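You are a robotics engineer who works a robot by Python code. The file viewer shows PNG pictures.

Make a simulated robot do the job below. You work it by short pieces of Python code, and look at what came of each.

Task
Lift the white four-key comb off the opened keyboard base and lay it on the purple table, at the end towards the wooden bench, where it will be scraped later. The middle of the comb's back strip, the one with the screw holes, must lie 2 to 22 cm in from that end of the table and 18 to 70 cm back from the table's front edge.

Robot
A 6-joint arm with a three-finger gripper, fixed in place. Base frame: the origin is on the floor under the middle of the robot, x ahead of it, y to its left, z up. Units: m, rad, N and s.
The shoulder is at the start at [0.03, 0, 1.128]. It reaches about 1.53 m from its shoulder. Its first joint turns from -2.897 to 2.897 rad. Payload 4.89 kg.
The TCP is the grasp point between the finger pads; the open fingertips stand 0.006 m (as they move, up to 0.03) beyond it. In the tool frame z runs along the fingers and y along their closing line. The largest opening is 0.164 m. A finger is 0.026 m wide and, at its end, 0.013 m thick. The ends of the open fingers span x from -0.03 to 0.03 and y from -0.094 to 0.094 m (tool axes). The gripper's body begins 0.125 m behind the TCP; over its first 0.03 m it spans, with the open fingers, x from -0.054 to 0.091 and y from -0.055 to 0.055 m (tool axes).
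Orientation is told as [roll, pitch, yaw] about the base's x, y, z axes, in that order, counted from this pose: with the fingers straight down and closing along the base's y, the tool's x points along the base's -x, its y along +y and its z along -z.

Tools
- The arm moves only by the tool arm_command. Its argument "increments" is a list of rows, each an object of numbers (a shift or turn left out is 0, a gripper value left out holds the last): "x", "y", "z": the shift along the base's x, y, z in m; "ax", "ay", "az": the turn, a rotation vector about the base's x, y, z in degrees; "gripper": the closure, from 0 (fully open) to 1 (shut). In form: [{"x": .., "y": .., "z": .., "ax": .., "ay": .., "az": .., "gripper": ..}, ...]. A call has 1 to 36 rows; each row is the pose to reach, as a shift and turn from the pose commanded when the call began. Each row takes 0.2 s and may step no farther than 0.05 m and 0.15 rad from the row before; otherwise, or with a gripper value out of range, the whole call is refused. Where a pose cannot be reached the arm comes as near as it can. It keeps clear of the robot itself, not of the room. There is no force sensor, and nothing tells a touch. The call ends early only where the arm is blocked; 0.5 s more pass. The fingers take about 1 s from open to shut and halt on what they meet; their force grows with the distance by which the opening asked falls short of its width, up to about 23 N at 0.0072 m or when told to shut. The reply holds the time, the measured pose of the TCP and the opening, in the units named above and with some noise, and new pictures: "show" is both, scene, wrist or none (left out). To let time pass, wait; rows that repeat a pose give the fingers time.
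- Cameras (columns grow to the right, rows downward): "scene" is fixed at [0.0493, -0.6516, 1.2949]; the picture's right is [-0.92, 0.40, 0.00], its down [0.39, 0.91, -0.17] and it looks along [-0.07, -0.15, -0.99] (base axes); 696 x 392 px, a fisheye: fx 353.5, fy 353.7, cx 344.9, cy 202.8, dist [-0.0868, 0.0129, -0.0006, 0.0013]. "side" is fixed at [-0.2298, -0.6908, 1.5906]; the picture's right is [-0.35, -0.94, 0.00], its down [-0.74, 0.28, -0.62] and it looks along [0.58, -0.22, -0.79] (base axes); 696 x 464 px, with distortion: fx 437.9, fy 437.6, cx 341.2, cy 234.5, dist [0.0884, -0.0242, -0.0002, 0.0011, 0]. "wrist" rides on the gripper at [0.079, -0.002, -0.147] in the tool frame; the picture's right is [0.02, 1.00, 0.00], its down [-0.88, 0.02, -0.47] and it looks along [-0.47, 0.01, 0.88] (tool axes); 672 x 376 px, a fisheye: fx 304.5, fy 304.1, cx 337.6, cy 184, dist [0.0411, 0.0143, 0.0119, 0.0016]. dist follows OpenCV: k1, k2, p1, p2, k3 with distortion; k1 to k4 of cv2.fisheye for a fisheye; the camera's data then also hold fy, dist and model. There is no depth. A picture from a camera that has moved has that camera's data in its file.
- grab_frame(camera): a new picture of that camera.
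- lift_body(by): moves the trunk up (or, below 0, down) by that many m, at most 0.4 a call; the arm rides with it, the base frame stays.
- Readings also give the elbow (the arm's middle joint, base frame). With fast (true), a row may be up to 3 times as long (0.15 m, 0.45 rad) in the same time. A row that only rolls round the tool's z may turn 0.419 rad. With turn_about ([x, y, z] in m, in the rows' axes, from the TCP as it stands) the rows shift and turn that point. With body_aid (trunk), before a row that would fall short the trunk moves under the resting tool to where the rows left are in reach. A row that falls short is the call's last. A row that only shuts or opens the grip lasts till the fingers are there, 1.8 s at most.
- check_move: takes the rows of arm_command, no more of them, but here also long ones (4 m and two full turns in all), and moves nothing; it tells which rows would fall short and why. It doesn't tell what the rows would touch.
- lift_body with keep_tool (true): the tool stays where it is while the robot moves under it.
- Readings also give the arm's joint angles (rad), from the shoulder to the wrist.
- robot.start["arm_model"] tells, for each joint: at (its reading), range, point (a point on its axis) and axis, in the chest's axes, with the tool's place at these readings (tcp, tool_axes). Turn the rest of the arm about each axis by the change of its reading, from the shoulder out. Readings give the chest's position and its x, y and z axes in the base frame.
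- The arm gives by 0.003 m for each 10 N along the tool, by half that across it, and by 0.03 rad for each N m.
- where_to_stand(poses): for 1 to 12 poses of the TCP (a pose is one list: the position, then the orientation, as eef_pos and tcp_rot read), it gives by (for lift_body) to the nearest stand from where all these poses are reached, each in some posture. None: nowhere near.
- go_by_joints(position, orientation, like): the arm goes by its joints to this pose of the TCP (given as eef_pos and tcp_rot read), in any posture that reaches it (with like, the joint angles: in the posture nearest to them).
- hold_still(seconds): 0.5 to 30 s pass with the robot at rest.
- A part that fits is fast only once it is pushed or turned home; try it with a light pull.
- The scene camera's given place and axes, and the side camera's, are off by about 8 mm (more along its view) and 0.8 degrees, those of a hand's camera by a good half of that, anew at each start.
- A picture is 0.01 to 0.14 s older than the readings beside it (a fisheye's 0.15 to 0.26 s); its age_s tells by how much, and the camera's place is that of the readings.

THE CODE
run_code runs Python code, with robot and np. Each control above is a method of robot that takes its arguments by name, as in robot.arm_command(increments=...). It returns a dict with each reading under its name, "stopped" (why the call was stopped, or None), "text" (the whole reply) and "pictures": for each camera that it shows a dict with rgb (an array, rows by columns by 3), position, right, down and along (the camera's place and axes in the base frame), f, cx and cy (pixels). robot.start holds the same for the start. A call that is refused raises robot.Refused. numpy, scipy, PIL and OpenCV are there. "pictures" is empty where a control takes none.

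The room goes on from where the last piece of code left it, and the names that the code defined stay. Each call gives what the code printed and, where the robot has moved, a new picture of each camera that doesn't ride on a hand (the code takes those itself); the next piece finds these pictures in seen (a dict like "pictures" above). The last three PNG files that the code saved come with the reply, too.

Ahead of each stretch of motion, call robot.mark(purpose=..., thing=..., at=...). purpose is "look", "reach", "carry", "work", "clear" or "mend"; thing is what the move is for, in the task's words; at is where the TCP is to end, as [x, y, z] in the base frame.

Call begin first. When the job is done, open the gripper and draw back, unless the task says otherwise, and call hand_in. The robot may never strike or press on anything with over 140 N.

Request:
begin()

```text
The code runs in /workdir/runs/start0.
time_s: 0.0
eef_pos: [0.1616, -0.558, 1.0371]
tcp_rot: [-0.001, -0.002, 0.0]
width: 0.1635
joint angles: [1.339, 0.138, 0.0, 2.34, 0.0, 1.571, -1.339]
elbow: [0.047, -0.0776, 1.7156]
trunk travel left (down, up): [-0.175, 0.215]
chest position: [-0.0007, -0.0009, 1.128]
chest axes: [[1.0, -0.0004, 0.0], [0.0004, 1.0, 0.0], [0.0, 0.0, 1.0]]
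at 0 s; pictures: scene, side
```

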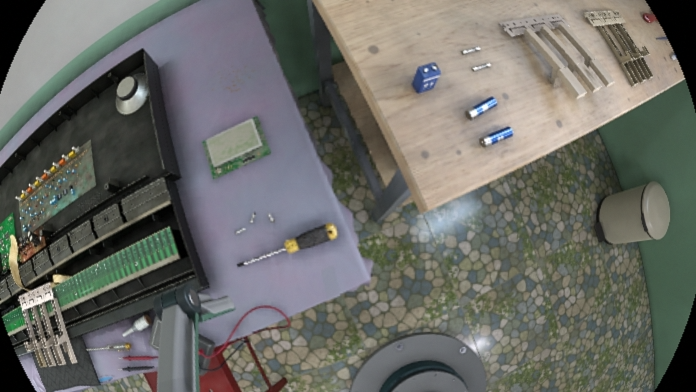

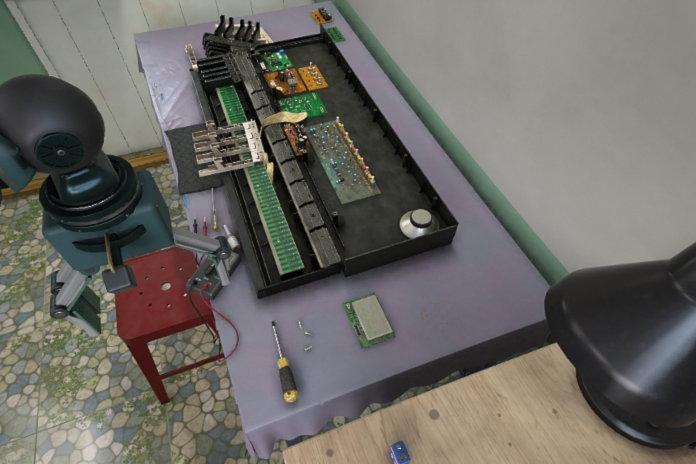

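```python
import cv2, os
from PIL import Image
print(robot.start.keys())
print(robot.start['text'])
print(robot.start['arm_model'])
P=robot.start['pictures']
for k,v in P.items():
    print(k,{a:(b if a!='rgb' else b.shape) for a,b in v.items()})
w=robot.grab_frame(camera='wrist')
print(w['text'])
W0=w['pictures']['wrist']
print({a:(b if a!='rgb' else b.shape) for a,b in W0.items()})
def save(im,name,box=None,s=2):
    if box: im=im[box[1]:box[3],box[0]:box[2]]
    Image.fromarray(cv2.resize(im,None,fx=s,fy=s,interpolation=cv2.INTER_CUBIC)).save(name)
save(P['side']['rgb'],'side.png',s=2)
save(P['scene']['rgb'],'scene.png',s=2)
save(W0['rgb'],'wrist.png',s=2)
```

```text
dict_keys(['stopped', 'text', 'time_s', 'eef_pos', 'tcp_rot', 'width', 'joint angles', 'elbow', 'trunk travel left (down, up)', 'chest position', 'chest axes', 'pictures', 'arm_model'])
time_s: 0.0
eef_pos: [0.1616, -0.558, 1.0371]
tcp_rot: [-0.001, -0.002, 0.0]
width: 0.1635
joint angles: [1.339, 0.138, 0.0, 2.34, 0.0, 1.571, -1.339]
elbow: [0.047, -0.0776, 1.7156]
trunk travel left (down, up): [-0.175, 0.215]
chest position: [-0.0007, -0.0009, 1.128]
chest axes: [[1.0, -0.0004, 0.0], [0.0004, 1.0, 0.0], [0.0, 0.0, 1.0]]
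{'at': [1.33867, 0.13718, 0.0, 2.33996, -0.00017, 1.5708, -1.33832], 'range': [[-2.86234, 2.86234], [-0.90757, 1.46608], [0.0, 0.0], [0.48869, 2.9147], [-2.86234, 2.86234], [-2.00713, 2.00713], [-3.00197, 3.00197]], 'point': [[0.03, 0.0, -0.178], [0.03, 0.0, 0.0], [0.0356, -0.0237, 0.1762], [0.0487, -0.0789, 0.5872], [0.1391, -0.4616, 0.2067], [0.1621, -0.5589, 0.2067], [0.1621, -0.5589, 0.1416]], 'axis': [[0.0, 0.0, -1.0], [0.0, 0.0, 0.0], [0.0, 0.0, 0.0], [0.0, 0.0, 0.0], [0.23, -0.9732, 0.0], [0.9732, 0.23, -0.0001], [-0.0001, 0.0, -1.0]], 'slides': [False, False, False, False, False, False, False], 'tcp': [0.1621, -0.5589, -0.0904], 'tool_axes': [[-1.0, 0.0004, 0.0001], [0.0004, 1.0, 0.0], [-0.0001, 0.0, -1.0]]}
scene {'position': array([ 0.0493, -0.6516,  1.2949]), 'right': array([-0.9184,  0.3957,  0.    ]), 'down': array([ 0.3901,  0.9053, -0.1682]), 'along': array([-0.0666, -0.1545, -0.9858]), 'f': 353.5, 'cx': 344.9, 'cy': 202.8, 'fy': 353.7, 'dist': array([-0.0868,  0.0129, -0.0006,  0.0013]), 'model': 'fisheye', 'age_s': 0.159, 'rgb': (392, 696, 3)}
wrist {'position': array([ 0.0816, -0.5624,  1.1836]), 'right': array([-0.0206,  0.9998, -0.0016]), 'down': array([0.881 , 0.0189, 0.4727]), 'along': array([ 0.4726,  0.0084, -0.8812]), 'f': 304.5, 'cx': 337.6, 'cy': 184.0, 'fy': 304.1, 'dist': array([0.0411, 0.0143, 0.0119, 0.0016]), 'model': 'fisheye', 'age_s': 0.194, 'rgb': (376, 672, 3)}
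side {'position': array([-0.2298, -0.6908,  1.5906]), 'right': array([-0.3506, -0.9365,  0.    ]), 'down': array([-0.7356,  0.2754, -0.6189]), 'along': array([ 0.5796, -0.217 , -0.7855]), 'f': 437.9, 'cx': 341.2, 'cy': 234.5, 'fy': 437.6, 'dist': array([ 0.0884, -0.0242, -0.0002,  0.0011,  0.    ]), 'model': 'radial', 'age_s': 0.088, 'rgb': (464, 696, 3)}
taken
{'position': array([ 0.0816, -0.5624,  1.1836]), 'right': array([-0.0206,  0.9998, -0.0016]), 'down': array([0.881 , 0.0189, 0.4727]), 'along': array([ 0.4726,  0.0084, -0.8812]), 'f': 304.5, 'cx': 337.6, 'cy': 184.0, 'fy': 304.1, 'dist': array([0.0411, 0.0143, 0.0119, 0.0016]), 'model': 'fisheye', 'age_s': 0.194, 'rgb': (376, 672, 3)}
at 0 s; pictures: side.png, scene.png, wrist.png
```

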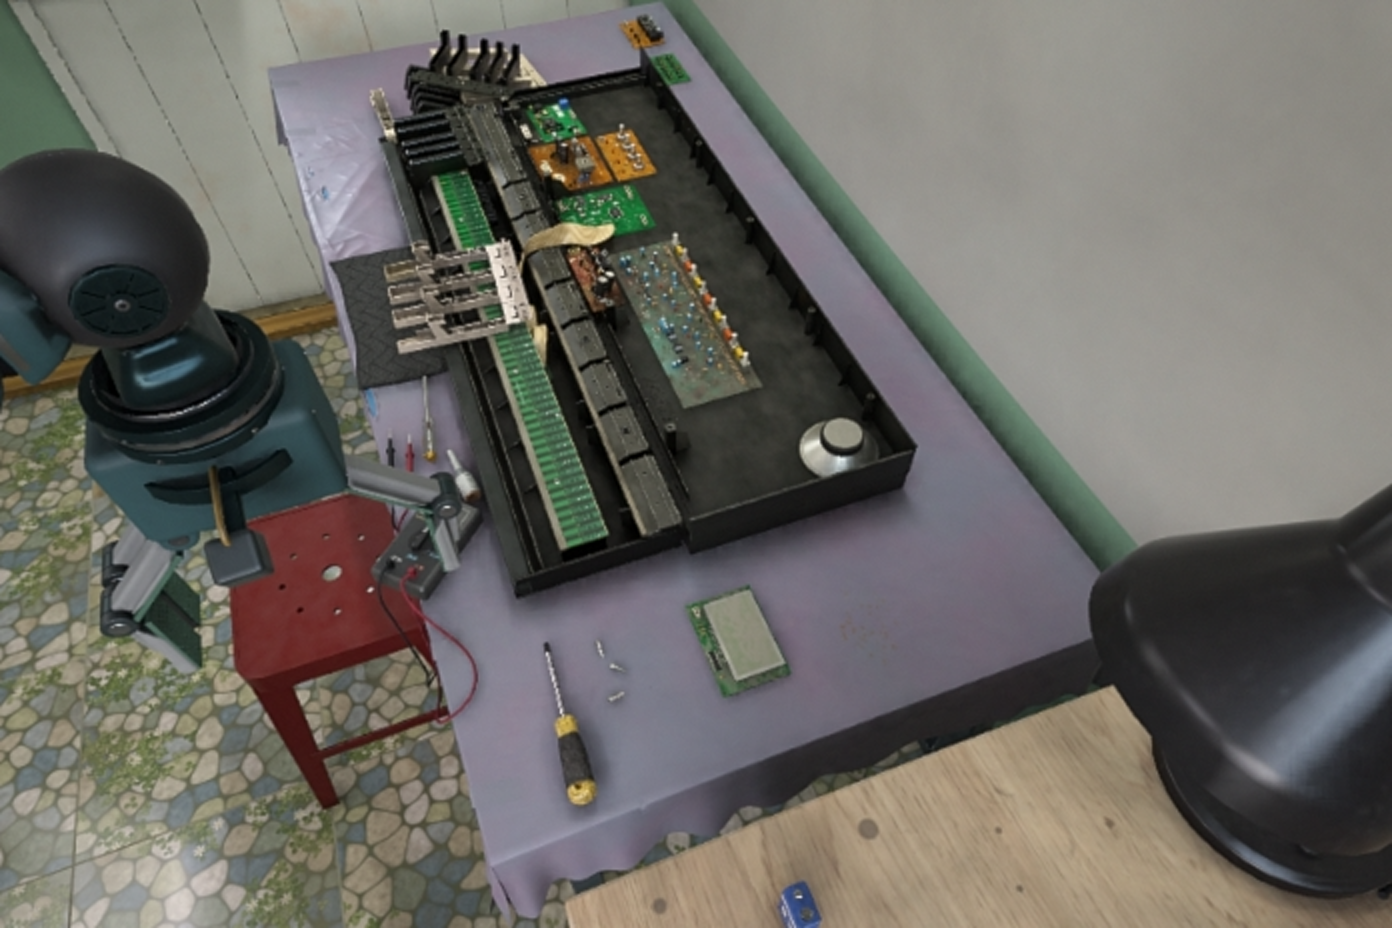

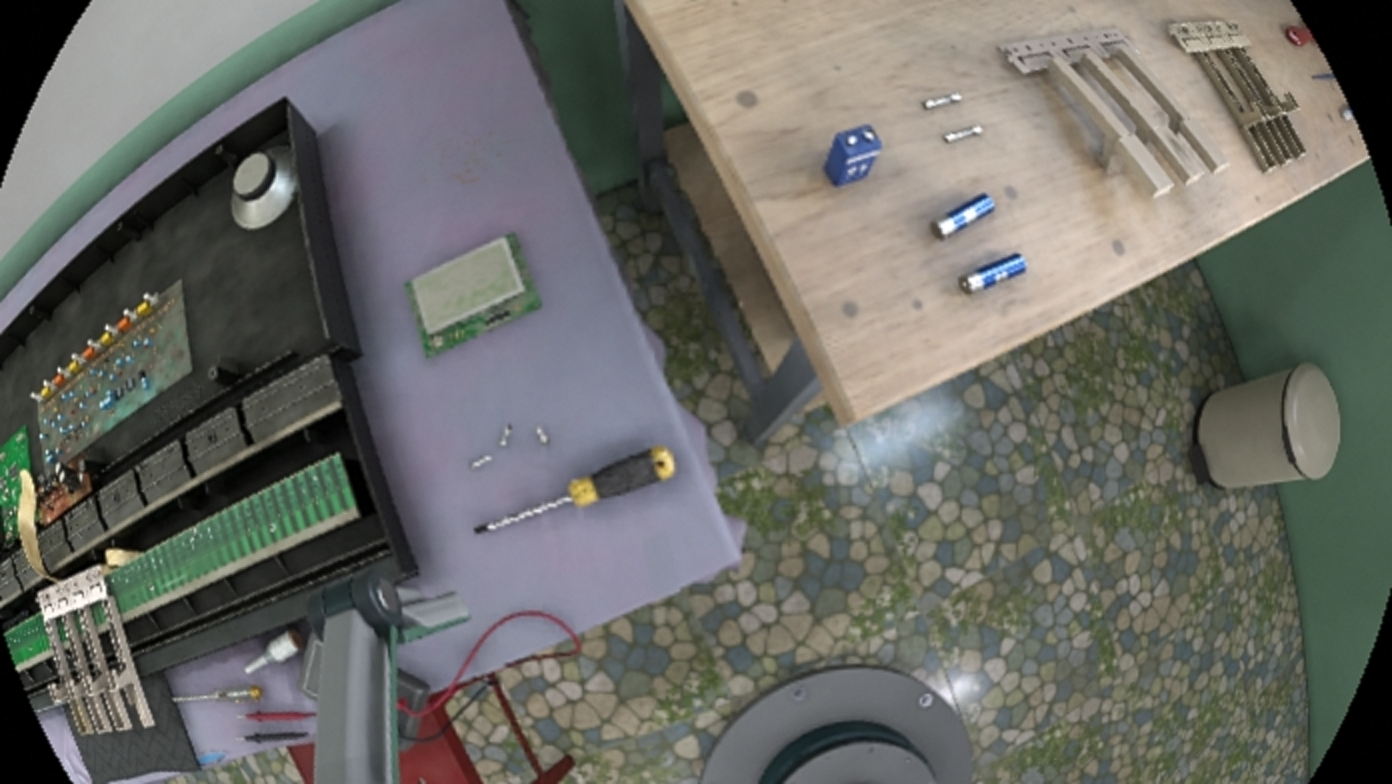

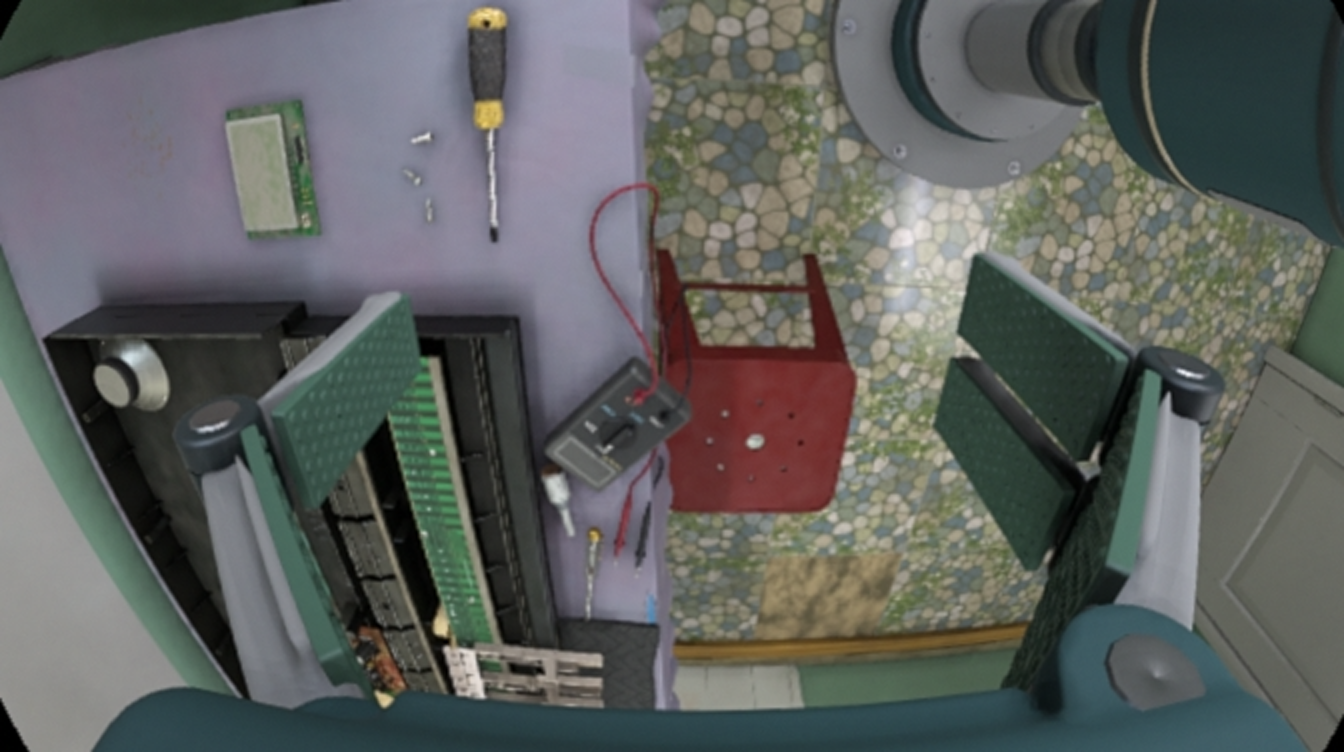

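```python
def KD(c): return np.array([[c['f'],0,c['cx']],[0,c['fy'],c['cy']],[0,0,1.]]), np.array(c['dist'],float)
def Rm(c): return np.array([c['right'],c['down'],c['along']],float)
def ray(c,u,v):
    K,D=KD(c); p=np.array([[[u,v]]],float)
    if c['model']=='fisheye': n=cv2.fisheye.undistortPoints(p,K,D)[0,0]
    else: n=cv2.undistortPoints(p,K,D)[0,0]
    d=Rm(c).T@np.array([n[0],n[1],1.]); return d/np.linalg.norm(d)
def proj(c,X):
    X=np.atleast_2d(np.array(X,float)); K,D=KD(c)
    q=(Rm(c)@(X-c['position']).T).T
    if c['model']=='fisheye':
        r=np.hypot(q[:,0],q[:,1]); th=np.arctan2(r,q[:,2]); td=th*(1+D[0]*th**2+D[1]*th**4+D[2]*th**6+D[3]*th**8)
        s=td/np.maximum(r,1e-9)
        return np.stack([K[0,0]*q[:,0]*s+K[0,2],K[1,1]*q[:,1]*s+K[1,2]],1)
    return cv2.projectPoints(q.reshape(-1,1,3),np.zeros(3),np.zeros(3),K,D)[0].reshape(-1,2)
def onz(c,u,v,z):
    d=ray(c,u,v); return c['position']+d*(z-c['position'][2])/d[2]
def tri(obs):
    A=np.zeros((3,3));b=np.zeros(3)
    for c,(u,v) in obs:
        d=ray(c,u,v);M=np.eye(3)-np.outer(d,d);A+=M;b+=M@c['position']
    X=np.linalg.solve(A,b)
    return X,[np.round(proj(c,X)[0]-np.array(p),1) for c,p in obs]
def crop(c,name,box,s=8,grid=10):
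    im=c['rgb'][box[1]:box[3],box[0]:box[2]]
    im=cv2.resize(im,None,fx=s,fy=s,interpolation=cv2.INTER_CUBIC).copy()
    if grid:
      for u in range((box[0]//grid+1)*grid,box[2],grid):
        x=int((u-box[0]+.5)*s); cv2.line(im,(x,0),(x,8),(255,255,0),1); cv2.putText(im,str(u),(x-12,20),0,.4,(255,255,0),1)
      for v in range((box[1]//grid+1)*grid,box[3],grid):
        y=int((v-box[1]+.5)*s); cv2.line(im,(0,y),(8,y),(255,255,0),1); cv2.putText(im,str(v),(10,y+4),0,.4,(255,255,0),1)
    Image.fromarray(im).save(name)
SI,SC=P['side'],P['scene']
crop(SI,'a.png',(170,100,290,200),10)
crop(SC,'b.png',(0,270,110,392),9)
crop(W0,'c.png',(200,300,340,370),9)
np.set_printoptions(precision=4,suppress=True)
for n,o in {'pcb a':[(SI,(343,302)),(SC,(215,179)),(W0,(160,117))],
 'pcb b':[(SI,(374.5,293)),(SC,(203,141.5)),(W0,(123,119))],
 'pcb c':[(SI,(395,337)),(SC,(257,116.5)),(W0,(113,54))],
 'pcb d':[(SI,(361.5,348)),(SC,(271,152.5)),(W0,(151,50))],
 'sd tip':[(SI,(273.5,322)),(SC,(237.5,265)),(W0,(247,120))],
 'kb corner':[(SI,(258,292)),(SC,(198,290)),(W0,(258,159))],
 }.items(): print(n,*tri(o))
```

```text
pcb a [ 0.2032 -0.8576  0.7482] [array([0.3, 5. ]), array([-2.1,  3.3]), array([-4.6,  3.1])]
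pcb b [ 0.202  -0.9321  0.7497] [array([0.7, 3.6]), array([-1. ,  2.9]), array([-3.4,  2.8])]
pcb c [ 0.0933 -0.93    0.7492] [array([0.4, 3.8]), array([0.4, 3.1]), array([-4.7,  4. ])]
pcb d [ 0.0945 -0.8563  0.749 ] [array([0.3, 4.3]), array([-0.5,  4.2]), array([-5.8,  3.3])]
sd tip [ 0.2134 -0.7062  0.7479] [array([0.4, 3.7]), array([0.1, 4.2]), array([-5.1,  3.3])]
kb corner [ 0.2836 -0.6919  0.762 ] [array([0.3, 5. ]), array([4.1, 2.2]), array([-5.3,  9.8])]
at 0 s; pictures: a.png, b.png, c.png
```

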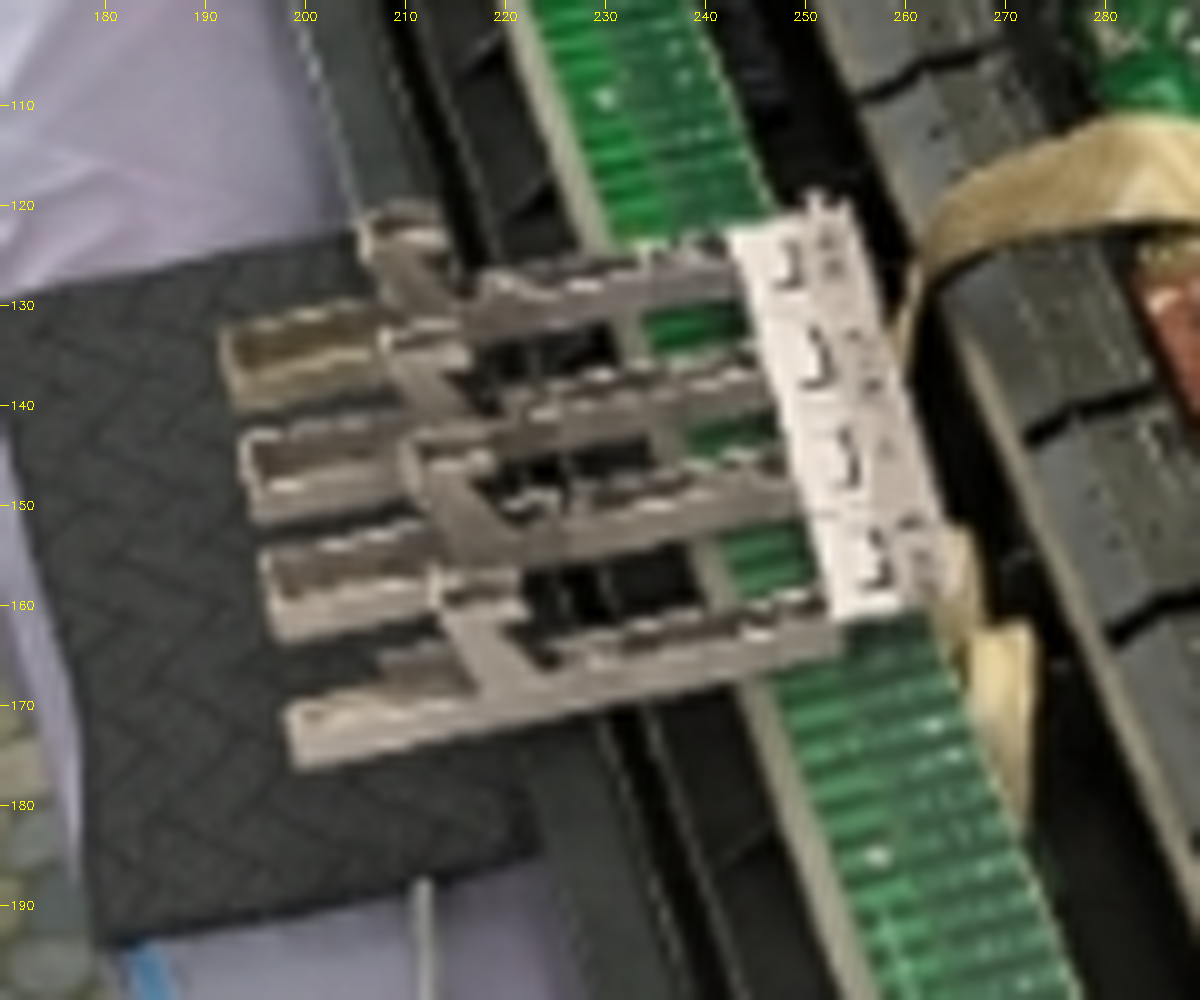

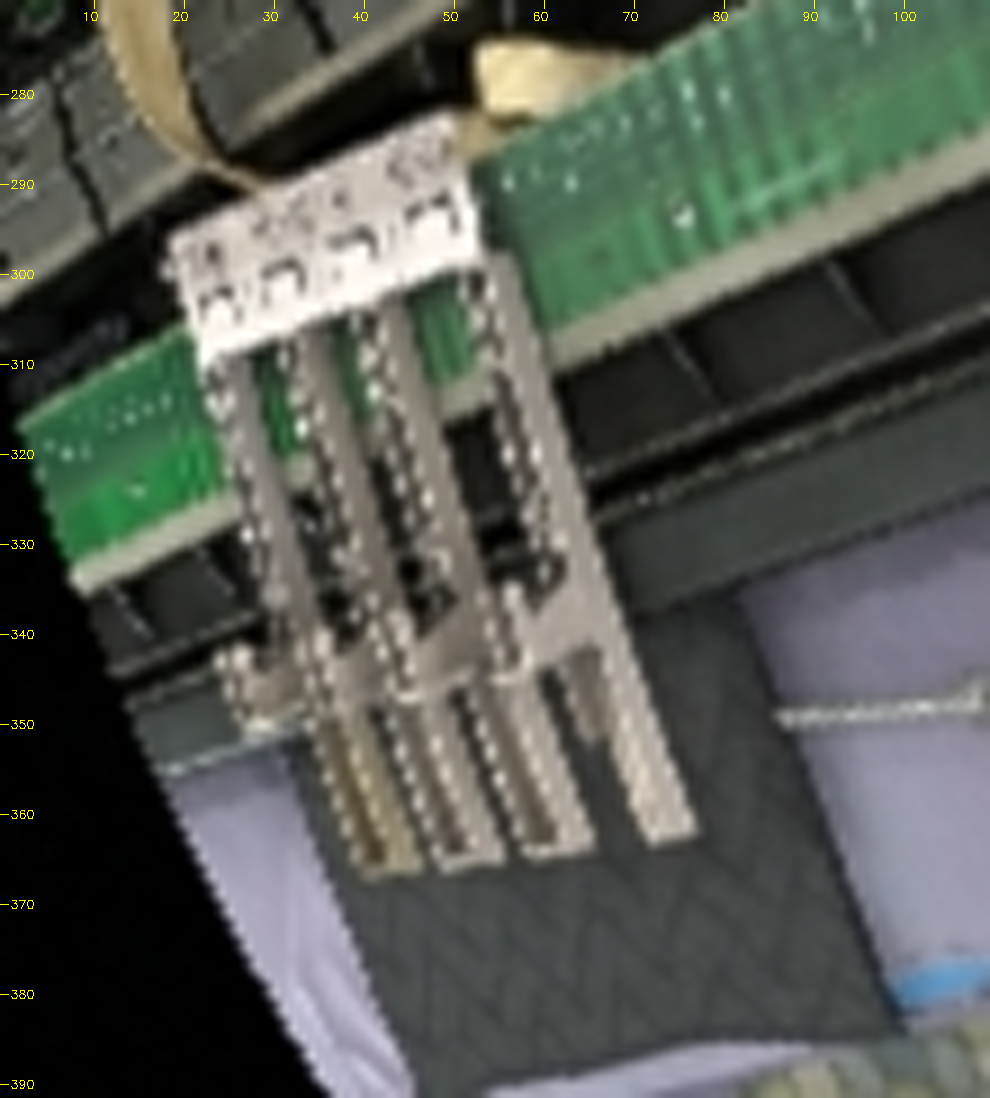

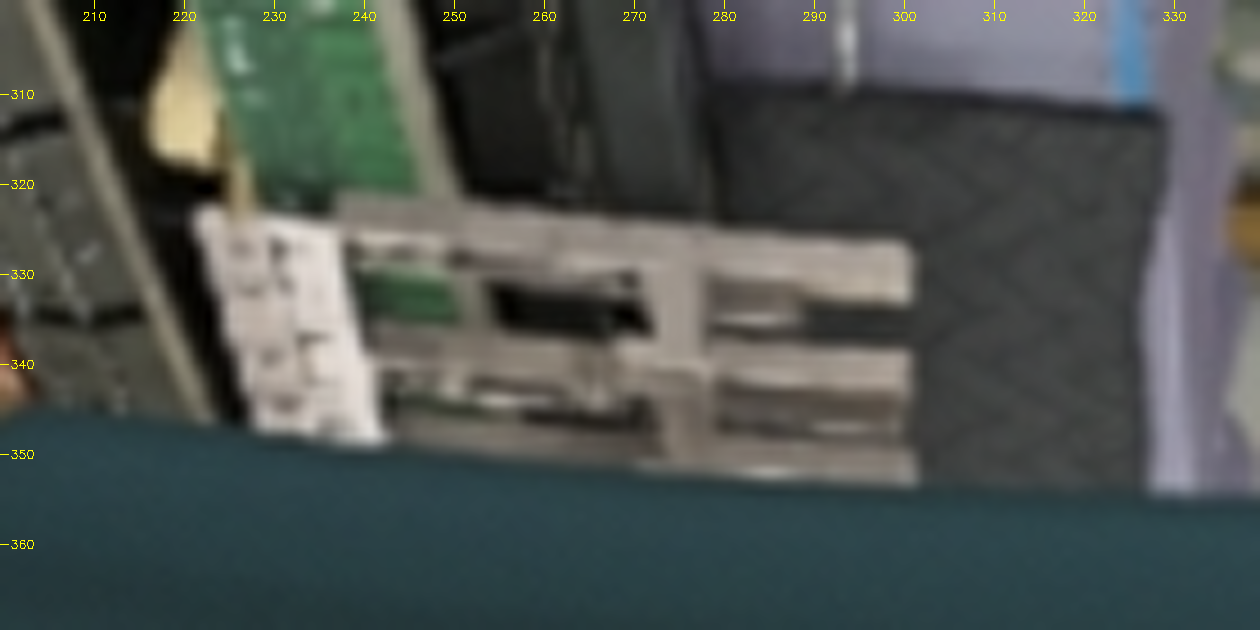

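```python
crop(SI,'a.png',(235,250,415,410),6)
crop(SC,'b.png',(170,100,350,300),6)
crop(W0,'c.png',(100,0,290,180),6)
```

```text
at 0 s; pictures: a.png, b.png, c.png
```

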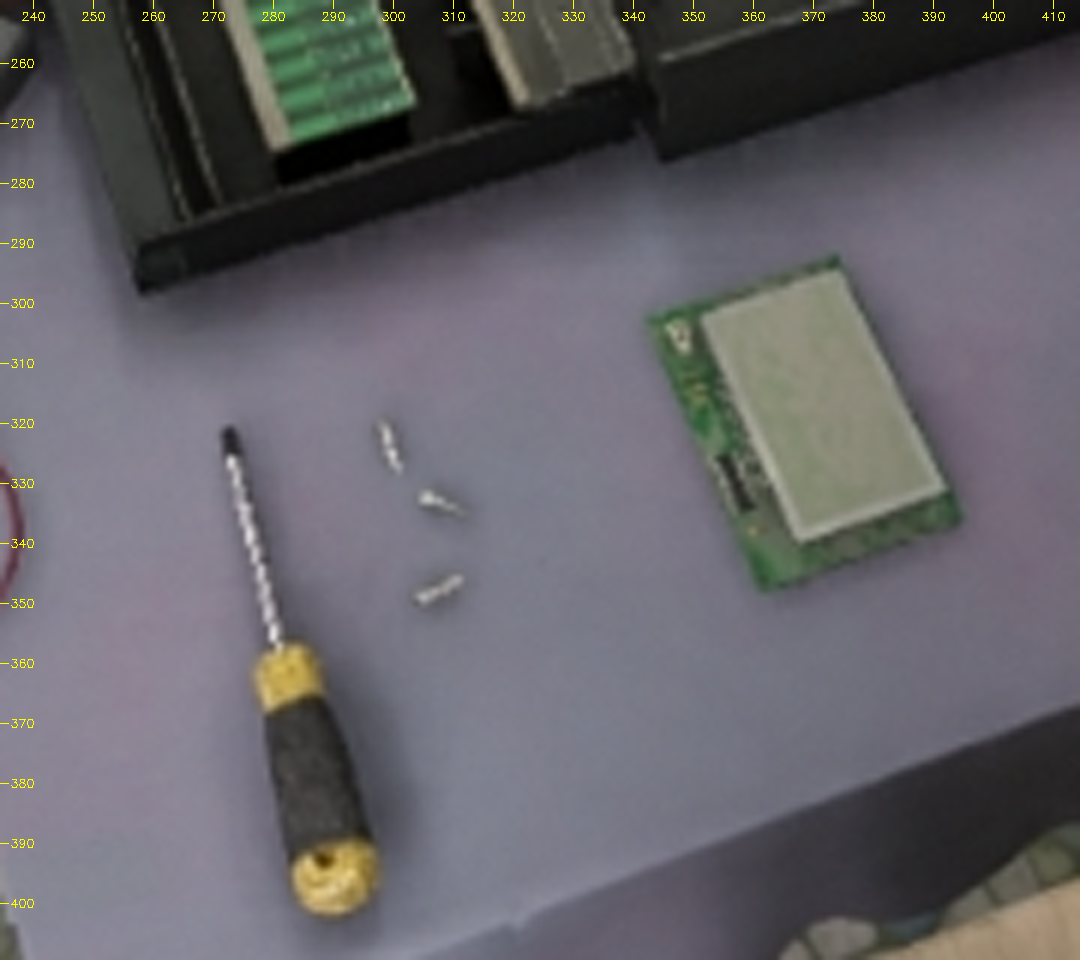

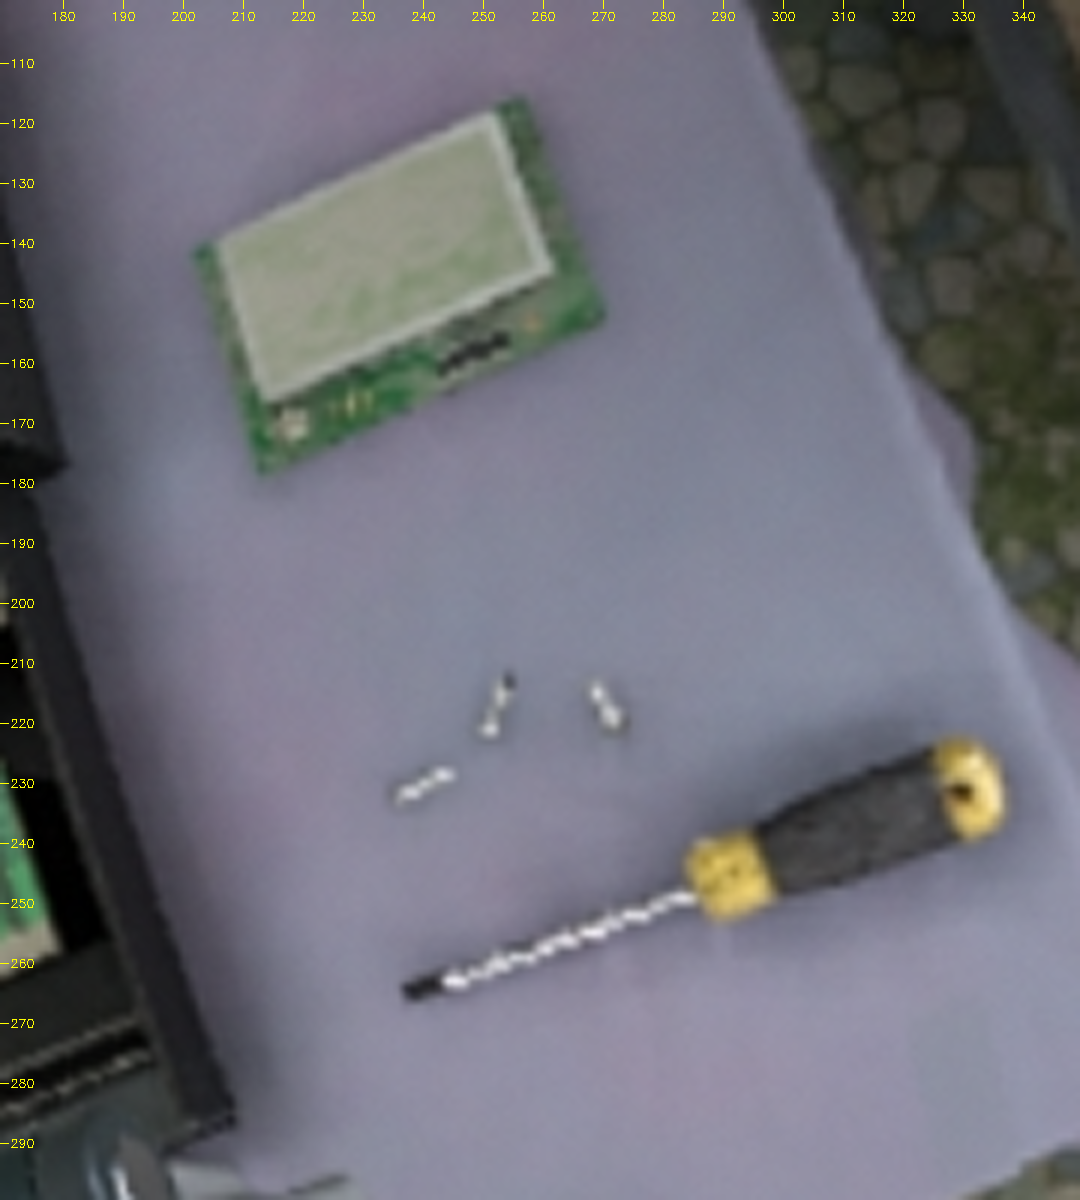

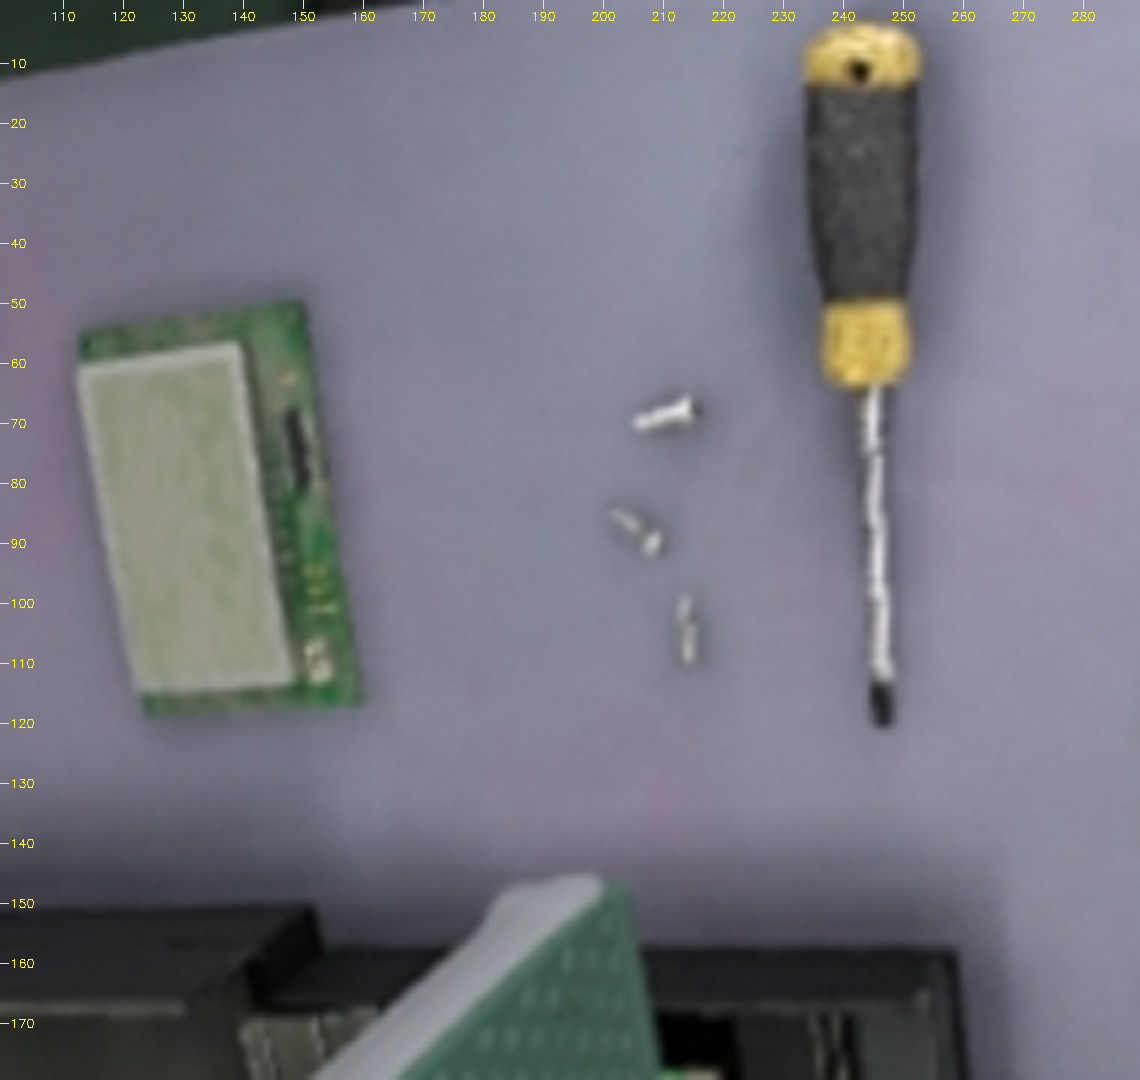

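```python
crop(SI,'a.png',(160,170,280,300),8)
crop(SC,'b.png',(70,270,220,392),8)
crop(W0,'c.png',(240,160,360,330),7)
```

```text
at 0 s; pictures: a.png, b.png, c.png
```

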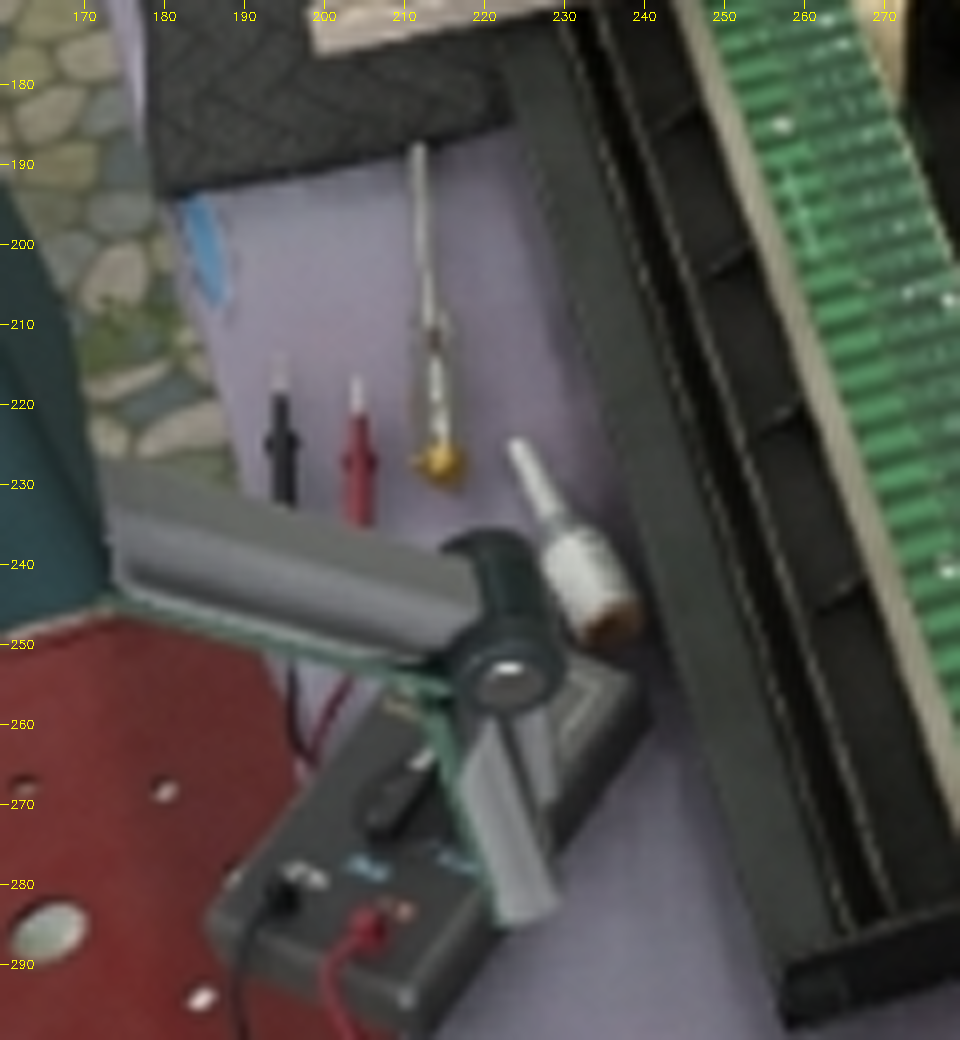

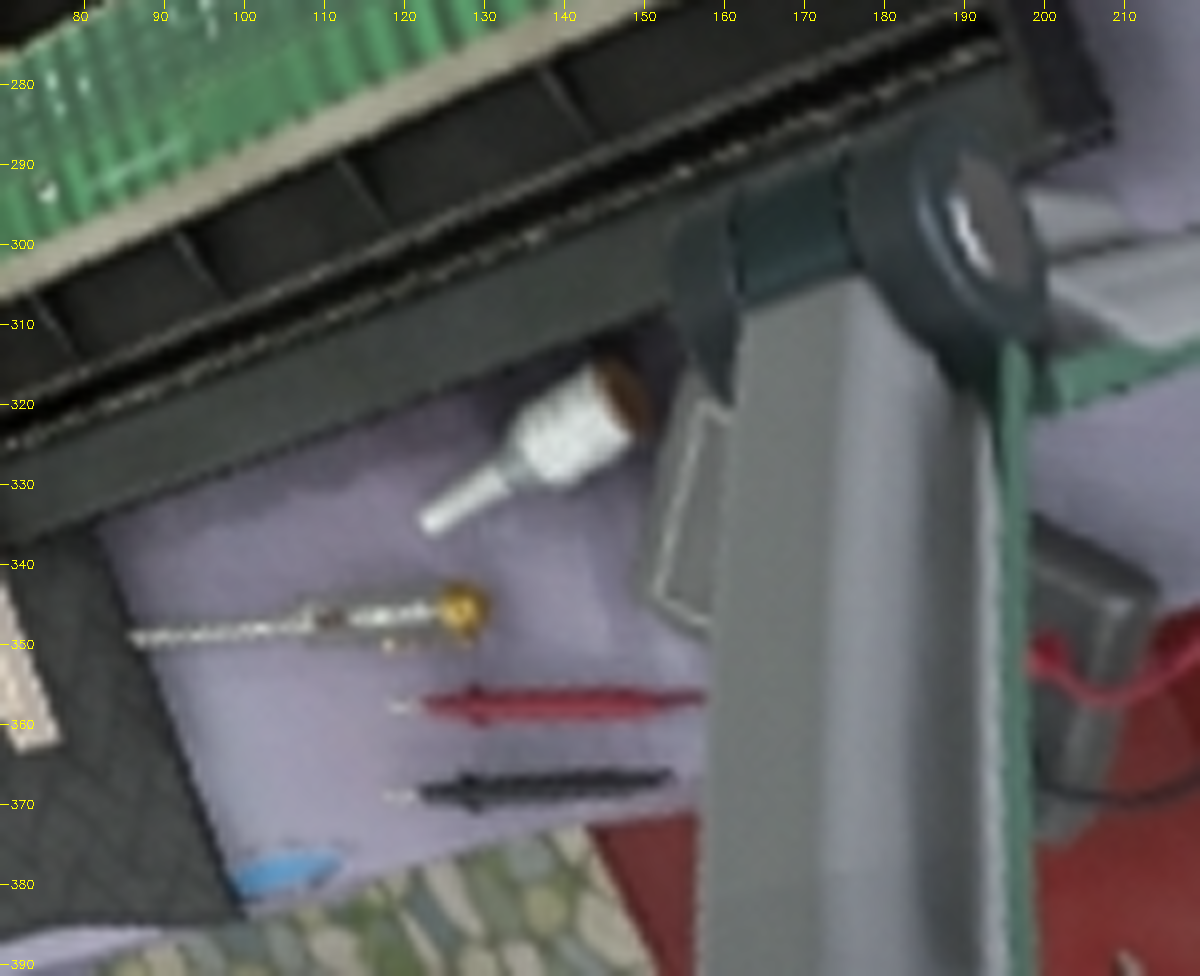

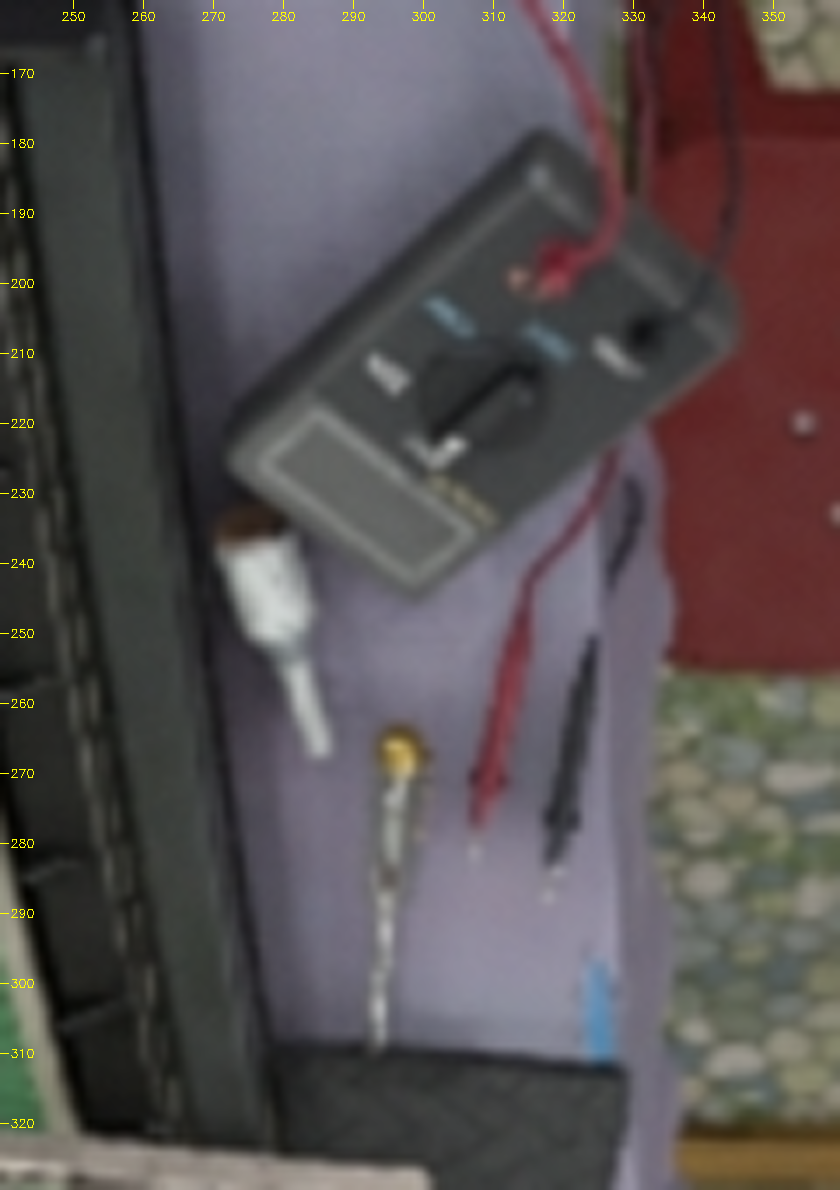

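```python
from scipy.optimize import least_squares
from scipy.spatial.transform import Rotation as Rot
def px(x,y,box,s): return (box[0]+x/s-.5,box[1]+y/s-.5)
a1=lambda x,y:px(x,y,(235,250),6); b1=lambda x,y:px(x,y,(170,100),6); c1=lambda x,y:px(x,y,(100,0),6)
a2=lambda x,y:px(x,y,(160,170),8); b2=lambda x,y:px(x,y,(70,270),8); c2=lambda x,y:px(x,y,(240,160),7)
a0=lambda x,y:px(x,y,(170,100),10); b0=lambda x,y:px(x,y,(0,270),9); c0=lambda x,y:px(x,y,(200,300),9)
LM={
'pa':dict(si=a1(645,318),sc=b1(260,478),w0=c1(365,706)),
'pb':dict(si=a1(838,255),sc=b1(191,248),w0=c1(143,720)),
'pc':dict(si=a1(964,520),sc=b1(525,94),w0=c1(77,330)),
'pd':dict(si=a1(761,592),sc=b1(608,320),w0=c1(305,298)),
'la':dict(si=a1(701,316),sc=b1(266,403),w0=c1(294,684)),
'lb':dict(si=a1(838,269),sc=b1(215,242),w0=c1(137,693)),
'lc':dict(si=a1(946,488),sc=b1(492,111),w0=c1(77,367)),
'ld':dict(si=a1(801,543),sc=b1(554,271),w0=c1(239,342)),
'sdtip':dict(si=a1(229,427),sc=b1(403,993),w0=c1(882,727)),
'sdhole':dict(si=a1(324,859),sc=b1(961,791),w0=c1(859,70)),
'scr':dict(si=a1(439,590),sc=b1(606,705),w0=c1(666,415)),
'kbc':dict(si=a1(139,295),sc=b1(236,1118),w0=c1(957,948)),
'kbd':dict(si=a1(663,162),sc=b1(70,464),w0=c1(315,906)),
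'gold':dict(si=a2(441,463),sc=b2(463,609),w0=c2(401,752)),
'ttip':dict(si=a2(418,144),sc=b2(130,638),w0=c2(377,1050)),
'btip':dict(si=a2(516,442),sc=b2(427,525),w0=c2(320,752)),
'red':dict(si=a2(359,462),sc=b2(478,706),w0=c2(488,782)),
'blk':dict(si=a2(282,443),sc=b2(470,792),w0=c2(560,820)),
'mat':dict(si=a2(163,198),sc=b2(246,918),w0=c2(626,1066)),
'strip1':dict(si=a0(835,620),sc=b0(483,258),w0=c0(338,226)),
'key1':dict(si=a0(297,770),sc=b0(699,832),w0=c0(909,241)),
}
CAM0=dict(si=SI,sc=SC,w0=W0)
def adj(c,p):
    d=dict(c); R=Rot.from_rotvec(p[3:6]).as_matrix()
    d['position']=c['position']+p[:3]
    for k in('right','down','along'): d[k]=R@c[k]
    return d
def tool_R(r): return Rot.from_euler('xyz',r).as_matrix()@np.diag([-1.,1,-1])
def adjw(c,p):  # in the camera's own axes
    A=Rm(c).T
    return adj(c,np.r_[A@p[:3],A@p[3:6]])
def bundle(LM,CAM0,extra=None):
    names=list(LM)
    X0=np.array([tri([(CAM0[k],v) for k,v in LM[n].items()])[0] for n in names])
    def cams(x): return {k:(adj(c,x[0:6]) if k.startswith('si') else adj(c,x[6:12]) if k.startswith('sc') else adjw(c,x[12:18])) for k,c in CAM0.items()}
    def res(x):
        C=cams(x); X=x[18:].reshape(-1,3); r=[]
        for i,n in enumerate(names):
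            for k,v in LM[n].items(): r+=list((proj(C[k],X[i])[0]-v)/0.5)
        sg=np.r_[[.006]*3,[.009]*3,[.006]*3,[.009]*3,[.003]*3,[.006]*3]
        r+=list(x[:18]/sg)
        if extra: r+=list(extra(dict(zip(names,X)),C))
        return np.array(r)
    s=least_squares(res,np.r_[np.zeros(18),X0.ravel()],loss='soft_l1',f_scale=2,x_scale=.01)
    C=cams(s.x); X=dict(zip(names,s.x[18:].reshape(-1,3)))
    return C,X,s.x[:18]
def flat(X,C): return [(X[a][2]-X['pa'][2])/.0007 for a in('pb','pc','pd')]+[(X['kbc'][2]-X['kbd'][2])/.003]
C,X,pp=bundle(LM,CAM0,flat)
print(pp.reshape(3,6))
for n in LM: print(n,X[n],[np.round(proj(C[k],X[n])[0]-v,1) for k,v in LM[n].items()])
for n,o in {'strip far front':[('si',a0(727,230)),('sc',b0(203,366))],
'strip near back':[('si',a0(945,590)),('sc',b0(450,112)),('w0',c0(192,209))],
'strip far back':[('si',a0(847,203)),('sc',b0(170,238))],
'key1 top':[('si',a0(287,712)),('sc',b0(650,845)),('w0',c0(912,302))],
'key4 top far':[('si',a0(220,328)),('sc',b0(365,878))],
'hook1':[('si',a0(435,590)),('sc',b0(508,682)),('w0',c0(712,375))],
'hook4':[('si',a0(366,232)),('sc',b0(255,728))],
'key1 root':[('si',a0(843,652)),('sc',b0(515,255)),('w0',c0(338,195))],
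}.items(): print(n,*tri([(C[k],v) for k,v in o]))
```

```text
[[-0.0052  0.0017 -0.0029  0.003   0.0076 -0.0008]
 [-0.0012  0.0072  0.0024  0.0069 -0.0002  0.0006]
 [-0.0021  0.0014  0.0006  0.0005 -0.0021 -0.0029]]
pa [ 0.2022 -0.8544  0.7431] [array([-0.2, -0. ]), array([ 0.1, -0.1]), array([-0. ,  0.1])]
pb [ 0.2022 -0.9316  0.7432] [array([ 0.3, -0.4]), array([0.2, 0. ]), array([ 0.3, -0.1])]
pc [ 0.0909 -0.9302  0.7431] [array([ 0.2, -0.1]), array([0.1, 0.3]), array([-0.1,  0. ])]
pd [ 0.0912 -0.8542  0.743 ] [array([-0.3,  0.1]), array([-0. , -0.1]), array([-0.1,  0. ])]
la [ 0.193  -0.8728  0.7481] [array([-0.1,  0.1]), array([-0.3, -0. ]), array([ 0. , -0.3])]
lb [ 0.1924 -0.9262  0.7506] [array([-0. , -0.1]), array([ 0.1, -0.1]), array([0., 0.])]
lc [ 0.1009 -0.9269  0.7495] [array([-0.1,  0.2]), array([ 0.1, -0.1]), array([-0. ,  0.2])]
ld [ 0.1002 -0.8726  0.7485] [array([-0.2,  0.2]), array([-0.1, -0.2]), array([0., 0.])]
sdtip [ 0.2121 -0.7026  0.7454] [array([-0.1,  0. ]), array([ 0.2, -0.2]), array([0. , 0.2])]
sdhole [ 0.0511 -0.6928  0.7644] [array([0.1, 0. ]), array([-0.1,  0.2]), array([-0.1, -0.1])]
scr [ 0.1298 -0.7533  0.7439] [array([-0. , -0.1]), array([ 0. , -0.1]), array([ 0.1, -0. ])]
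kbc [ 0.2727 -0.6872  0.7475] [array([0.6, 0. ]), array([0.4, 0.2]), array([0.1, 0.3])]
kbd [ 0.2594 -0.8836  0.7462] [array([-0. ,  0.2]), array([-0.4,  0.3]), array([-0.3, -0.2])]
gold [ 0.4984 -0.6366  0.7534] [array([0.1, 0. ]), array([0. , 0.1]), array([-0.,  0.])]
ttip [ 0.6438 -0.6544  0.7446] [array([ 0.1, -0.1]), array([0.2, 0. ]), array([-0.,  0.])]
btip [ 0.4967 -0.6587  0.7563] [array([-0.2, -0. ]), array([-0.1, -0.1]), array([ 0. , -0.1])]
red [ 0.5093 -0.613   0.752 ] [array([-0.2, -0.1]), array([-0.2,  0.1]), array([-0.1, -0.3])]
blk [ 0.5264 -0.5929  0.7502] [array([ 0. , -0.1]), array([0.1, 0. ]), array([-0., -0.])]
mat [ 0.6436 -0.5735  0.7476] [array([-0.1,  0.2]), array([-0.2, -0.1]), array([0.1, 0. ])]
strip1 [ 0.6429 -0.7733  0.7991] [array([-0.1, -0. ]), array([ 0., -0.]), array([ 0., -0.])]
key1 [ 0.6461 -0.6339  0.789 ] [array([0.1, 0.1]), array([0., 0.]), array([0.1, 0.1])]
strip far front [ 0.8078 -0.7833  0.7989] [array([0., 0.]), array([-0.,  0.])]
strip near back [ 0.6241 -0.802   0.8138] [array([0.8, 0.7]), array([-0.1,  0.5]), array([0.2, 0.8])]
strip far back [ 0.8039 -0.8172  0.8019] [array([0.1, 0.1]), array([-0. ,  0.1])]
key1 top [ 0.6634 -0.6344  0.7942] [array([-0.4, -0.2]), array([-0.1, -0.1]), array([-0.2, -0.3])]
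key4 top far [ 0.8238 -0.644   0.7906] [array([0.1, 0. ]), array([0. , 0.1])]
hook1 [ 0.6655 -0.6792  0.8195] [array([-0., -0.]), array([ 0.3, -0.4]), array([0.3, 0.5])]
hook4 [ 0.8163 -0.6887  0.817 ] [array([-0.1, -0. ]), array([ 0. , -0.1])]
key1 root [ 0.6338 -0.7721  0.7956] [array([-0.2,  0.2]), array([-0.4, -0.3]), array([ 0.1, -0.2])]
at 0 s; pictures: none, as the robot has not moved
```

```python
def ortho(c,z,xr,yr,ppm=4000,step=0.02,name=None):
    # picture right = +x, up = +y
    xs=np.arange(xr[0],xr[1],1/ppm); ys=np.arange(yr[1],yr[0],-1/ppm)
    XX,YY=np.meshgrid(xs,ys)
    ZZ=z(XX,YY) if callable(z) else np.full(XX.shape,z)
    uv=proj(c,np.stack([XX.ravel(),YY.ravel(),ZZ.ravel()],1)).astype(np.float32)
    im=cv2.remap(c['rgb'],uv[:,0].reshape(XX.shape),uv[:,1].reshape(XX.shape),cv2.INTER_CUBIC)
    for x in np.arange(np.ceil(xr[0]/step)*step,xr[1],step):
        i=int((x-xr[0])*ppm); cv2.line(im,(i,0),(i,10),(255,255,0),1); cv2.putText(im,'%.2f'%x,(i-15,22),0,.4,(255,255,0),1)
    for y in np.arange(np.ceil(yr[0]/step)*step,yr[1],step):
        j=int((yr[1]-y)*ppm); cv2.line(im,(0,j),(10,j),(255,255,0),1); cv2.putText(im,'%.2f'%y,(12,j+4),0,.4,(255,255,0),1)
    if name: Image.fromarray(im).save(name)
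    return im
Image.fromarray(np.hstack([ortho(C[k],0.798,(0.58,0.88),(-0.86,-0.58),2600) for k in('si','sc')])).save('a.png')
Image.fromarray(np.hstack([ortho(C[k],0.742,(-0.1,0.4),(-1.4,-0.5),1100,0.05) for k in('si','sc','w0')])).save('b.png')
ortho(C['si'],0.78,(-0.1,1.8),(-1.4,-0.4),750,0.1,'c.png');
```

```text
at 0 s; pictures: a.png, b.png, c.png
```

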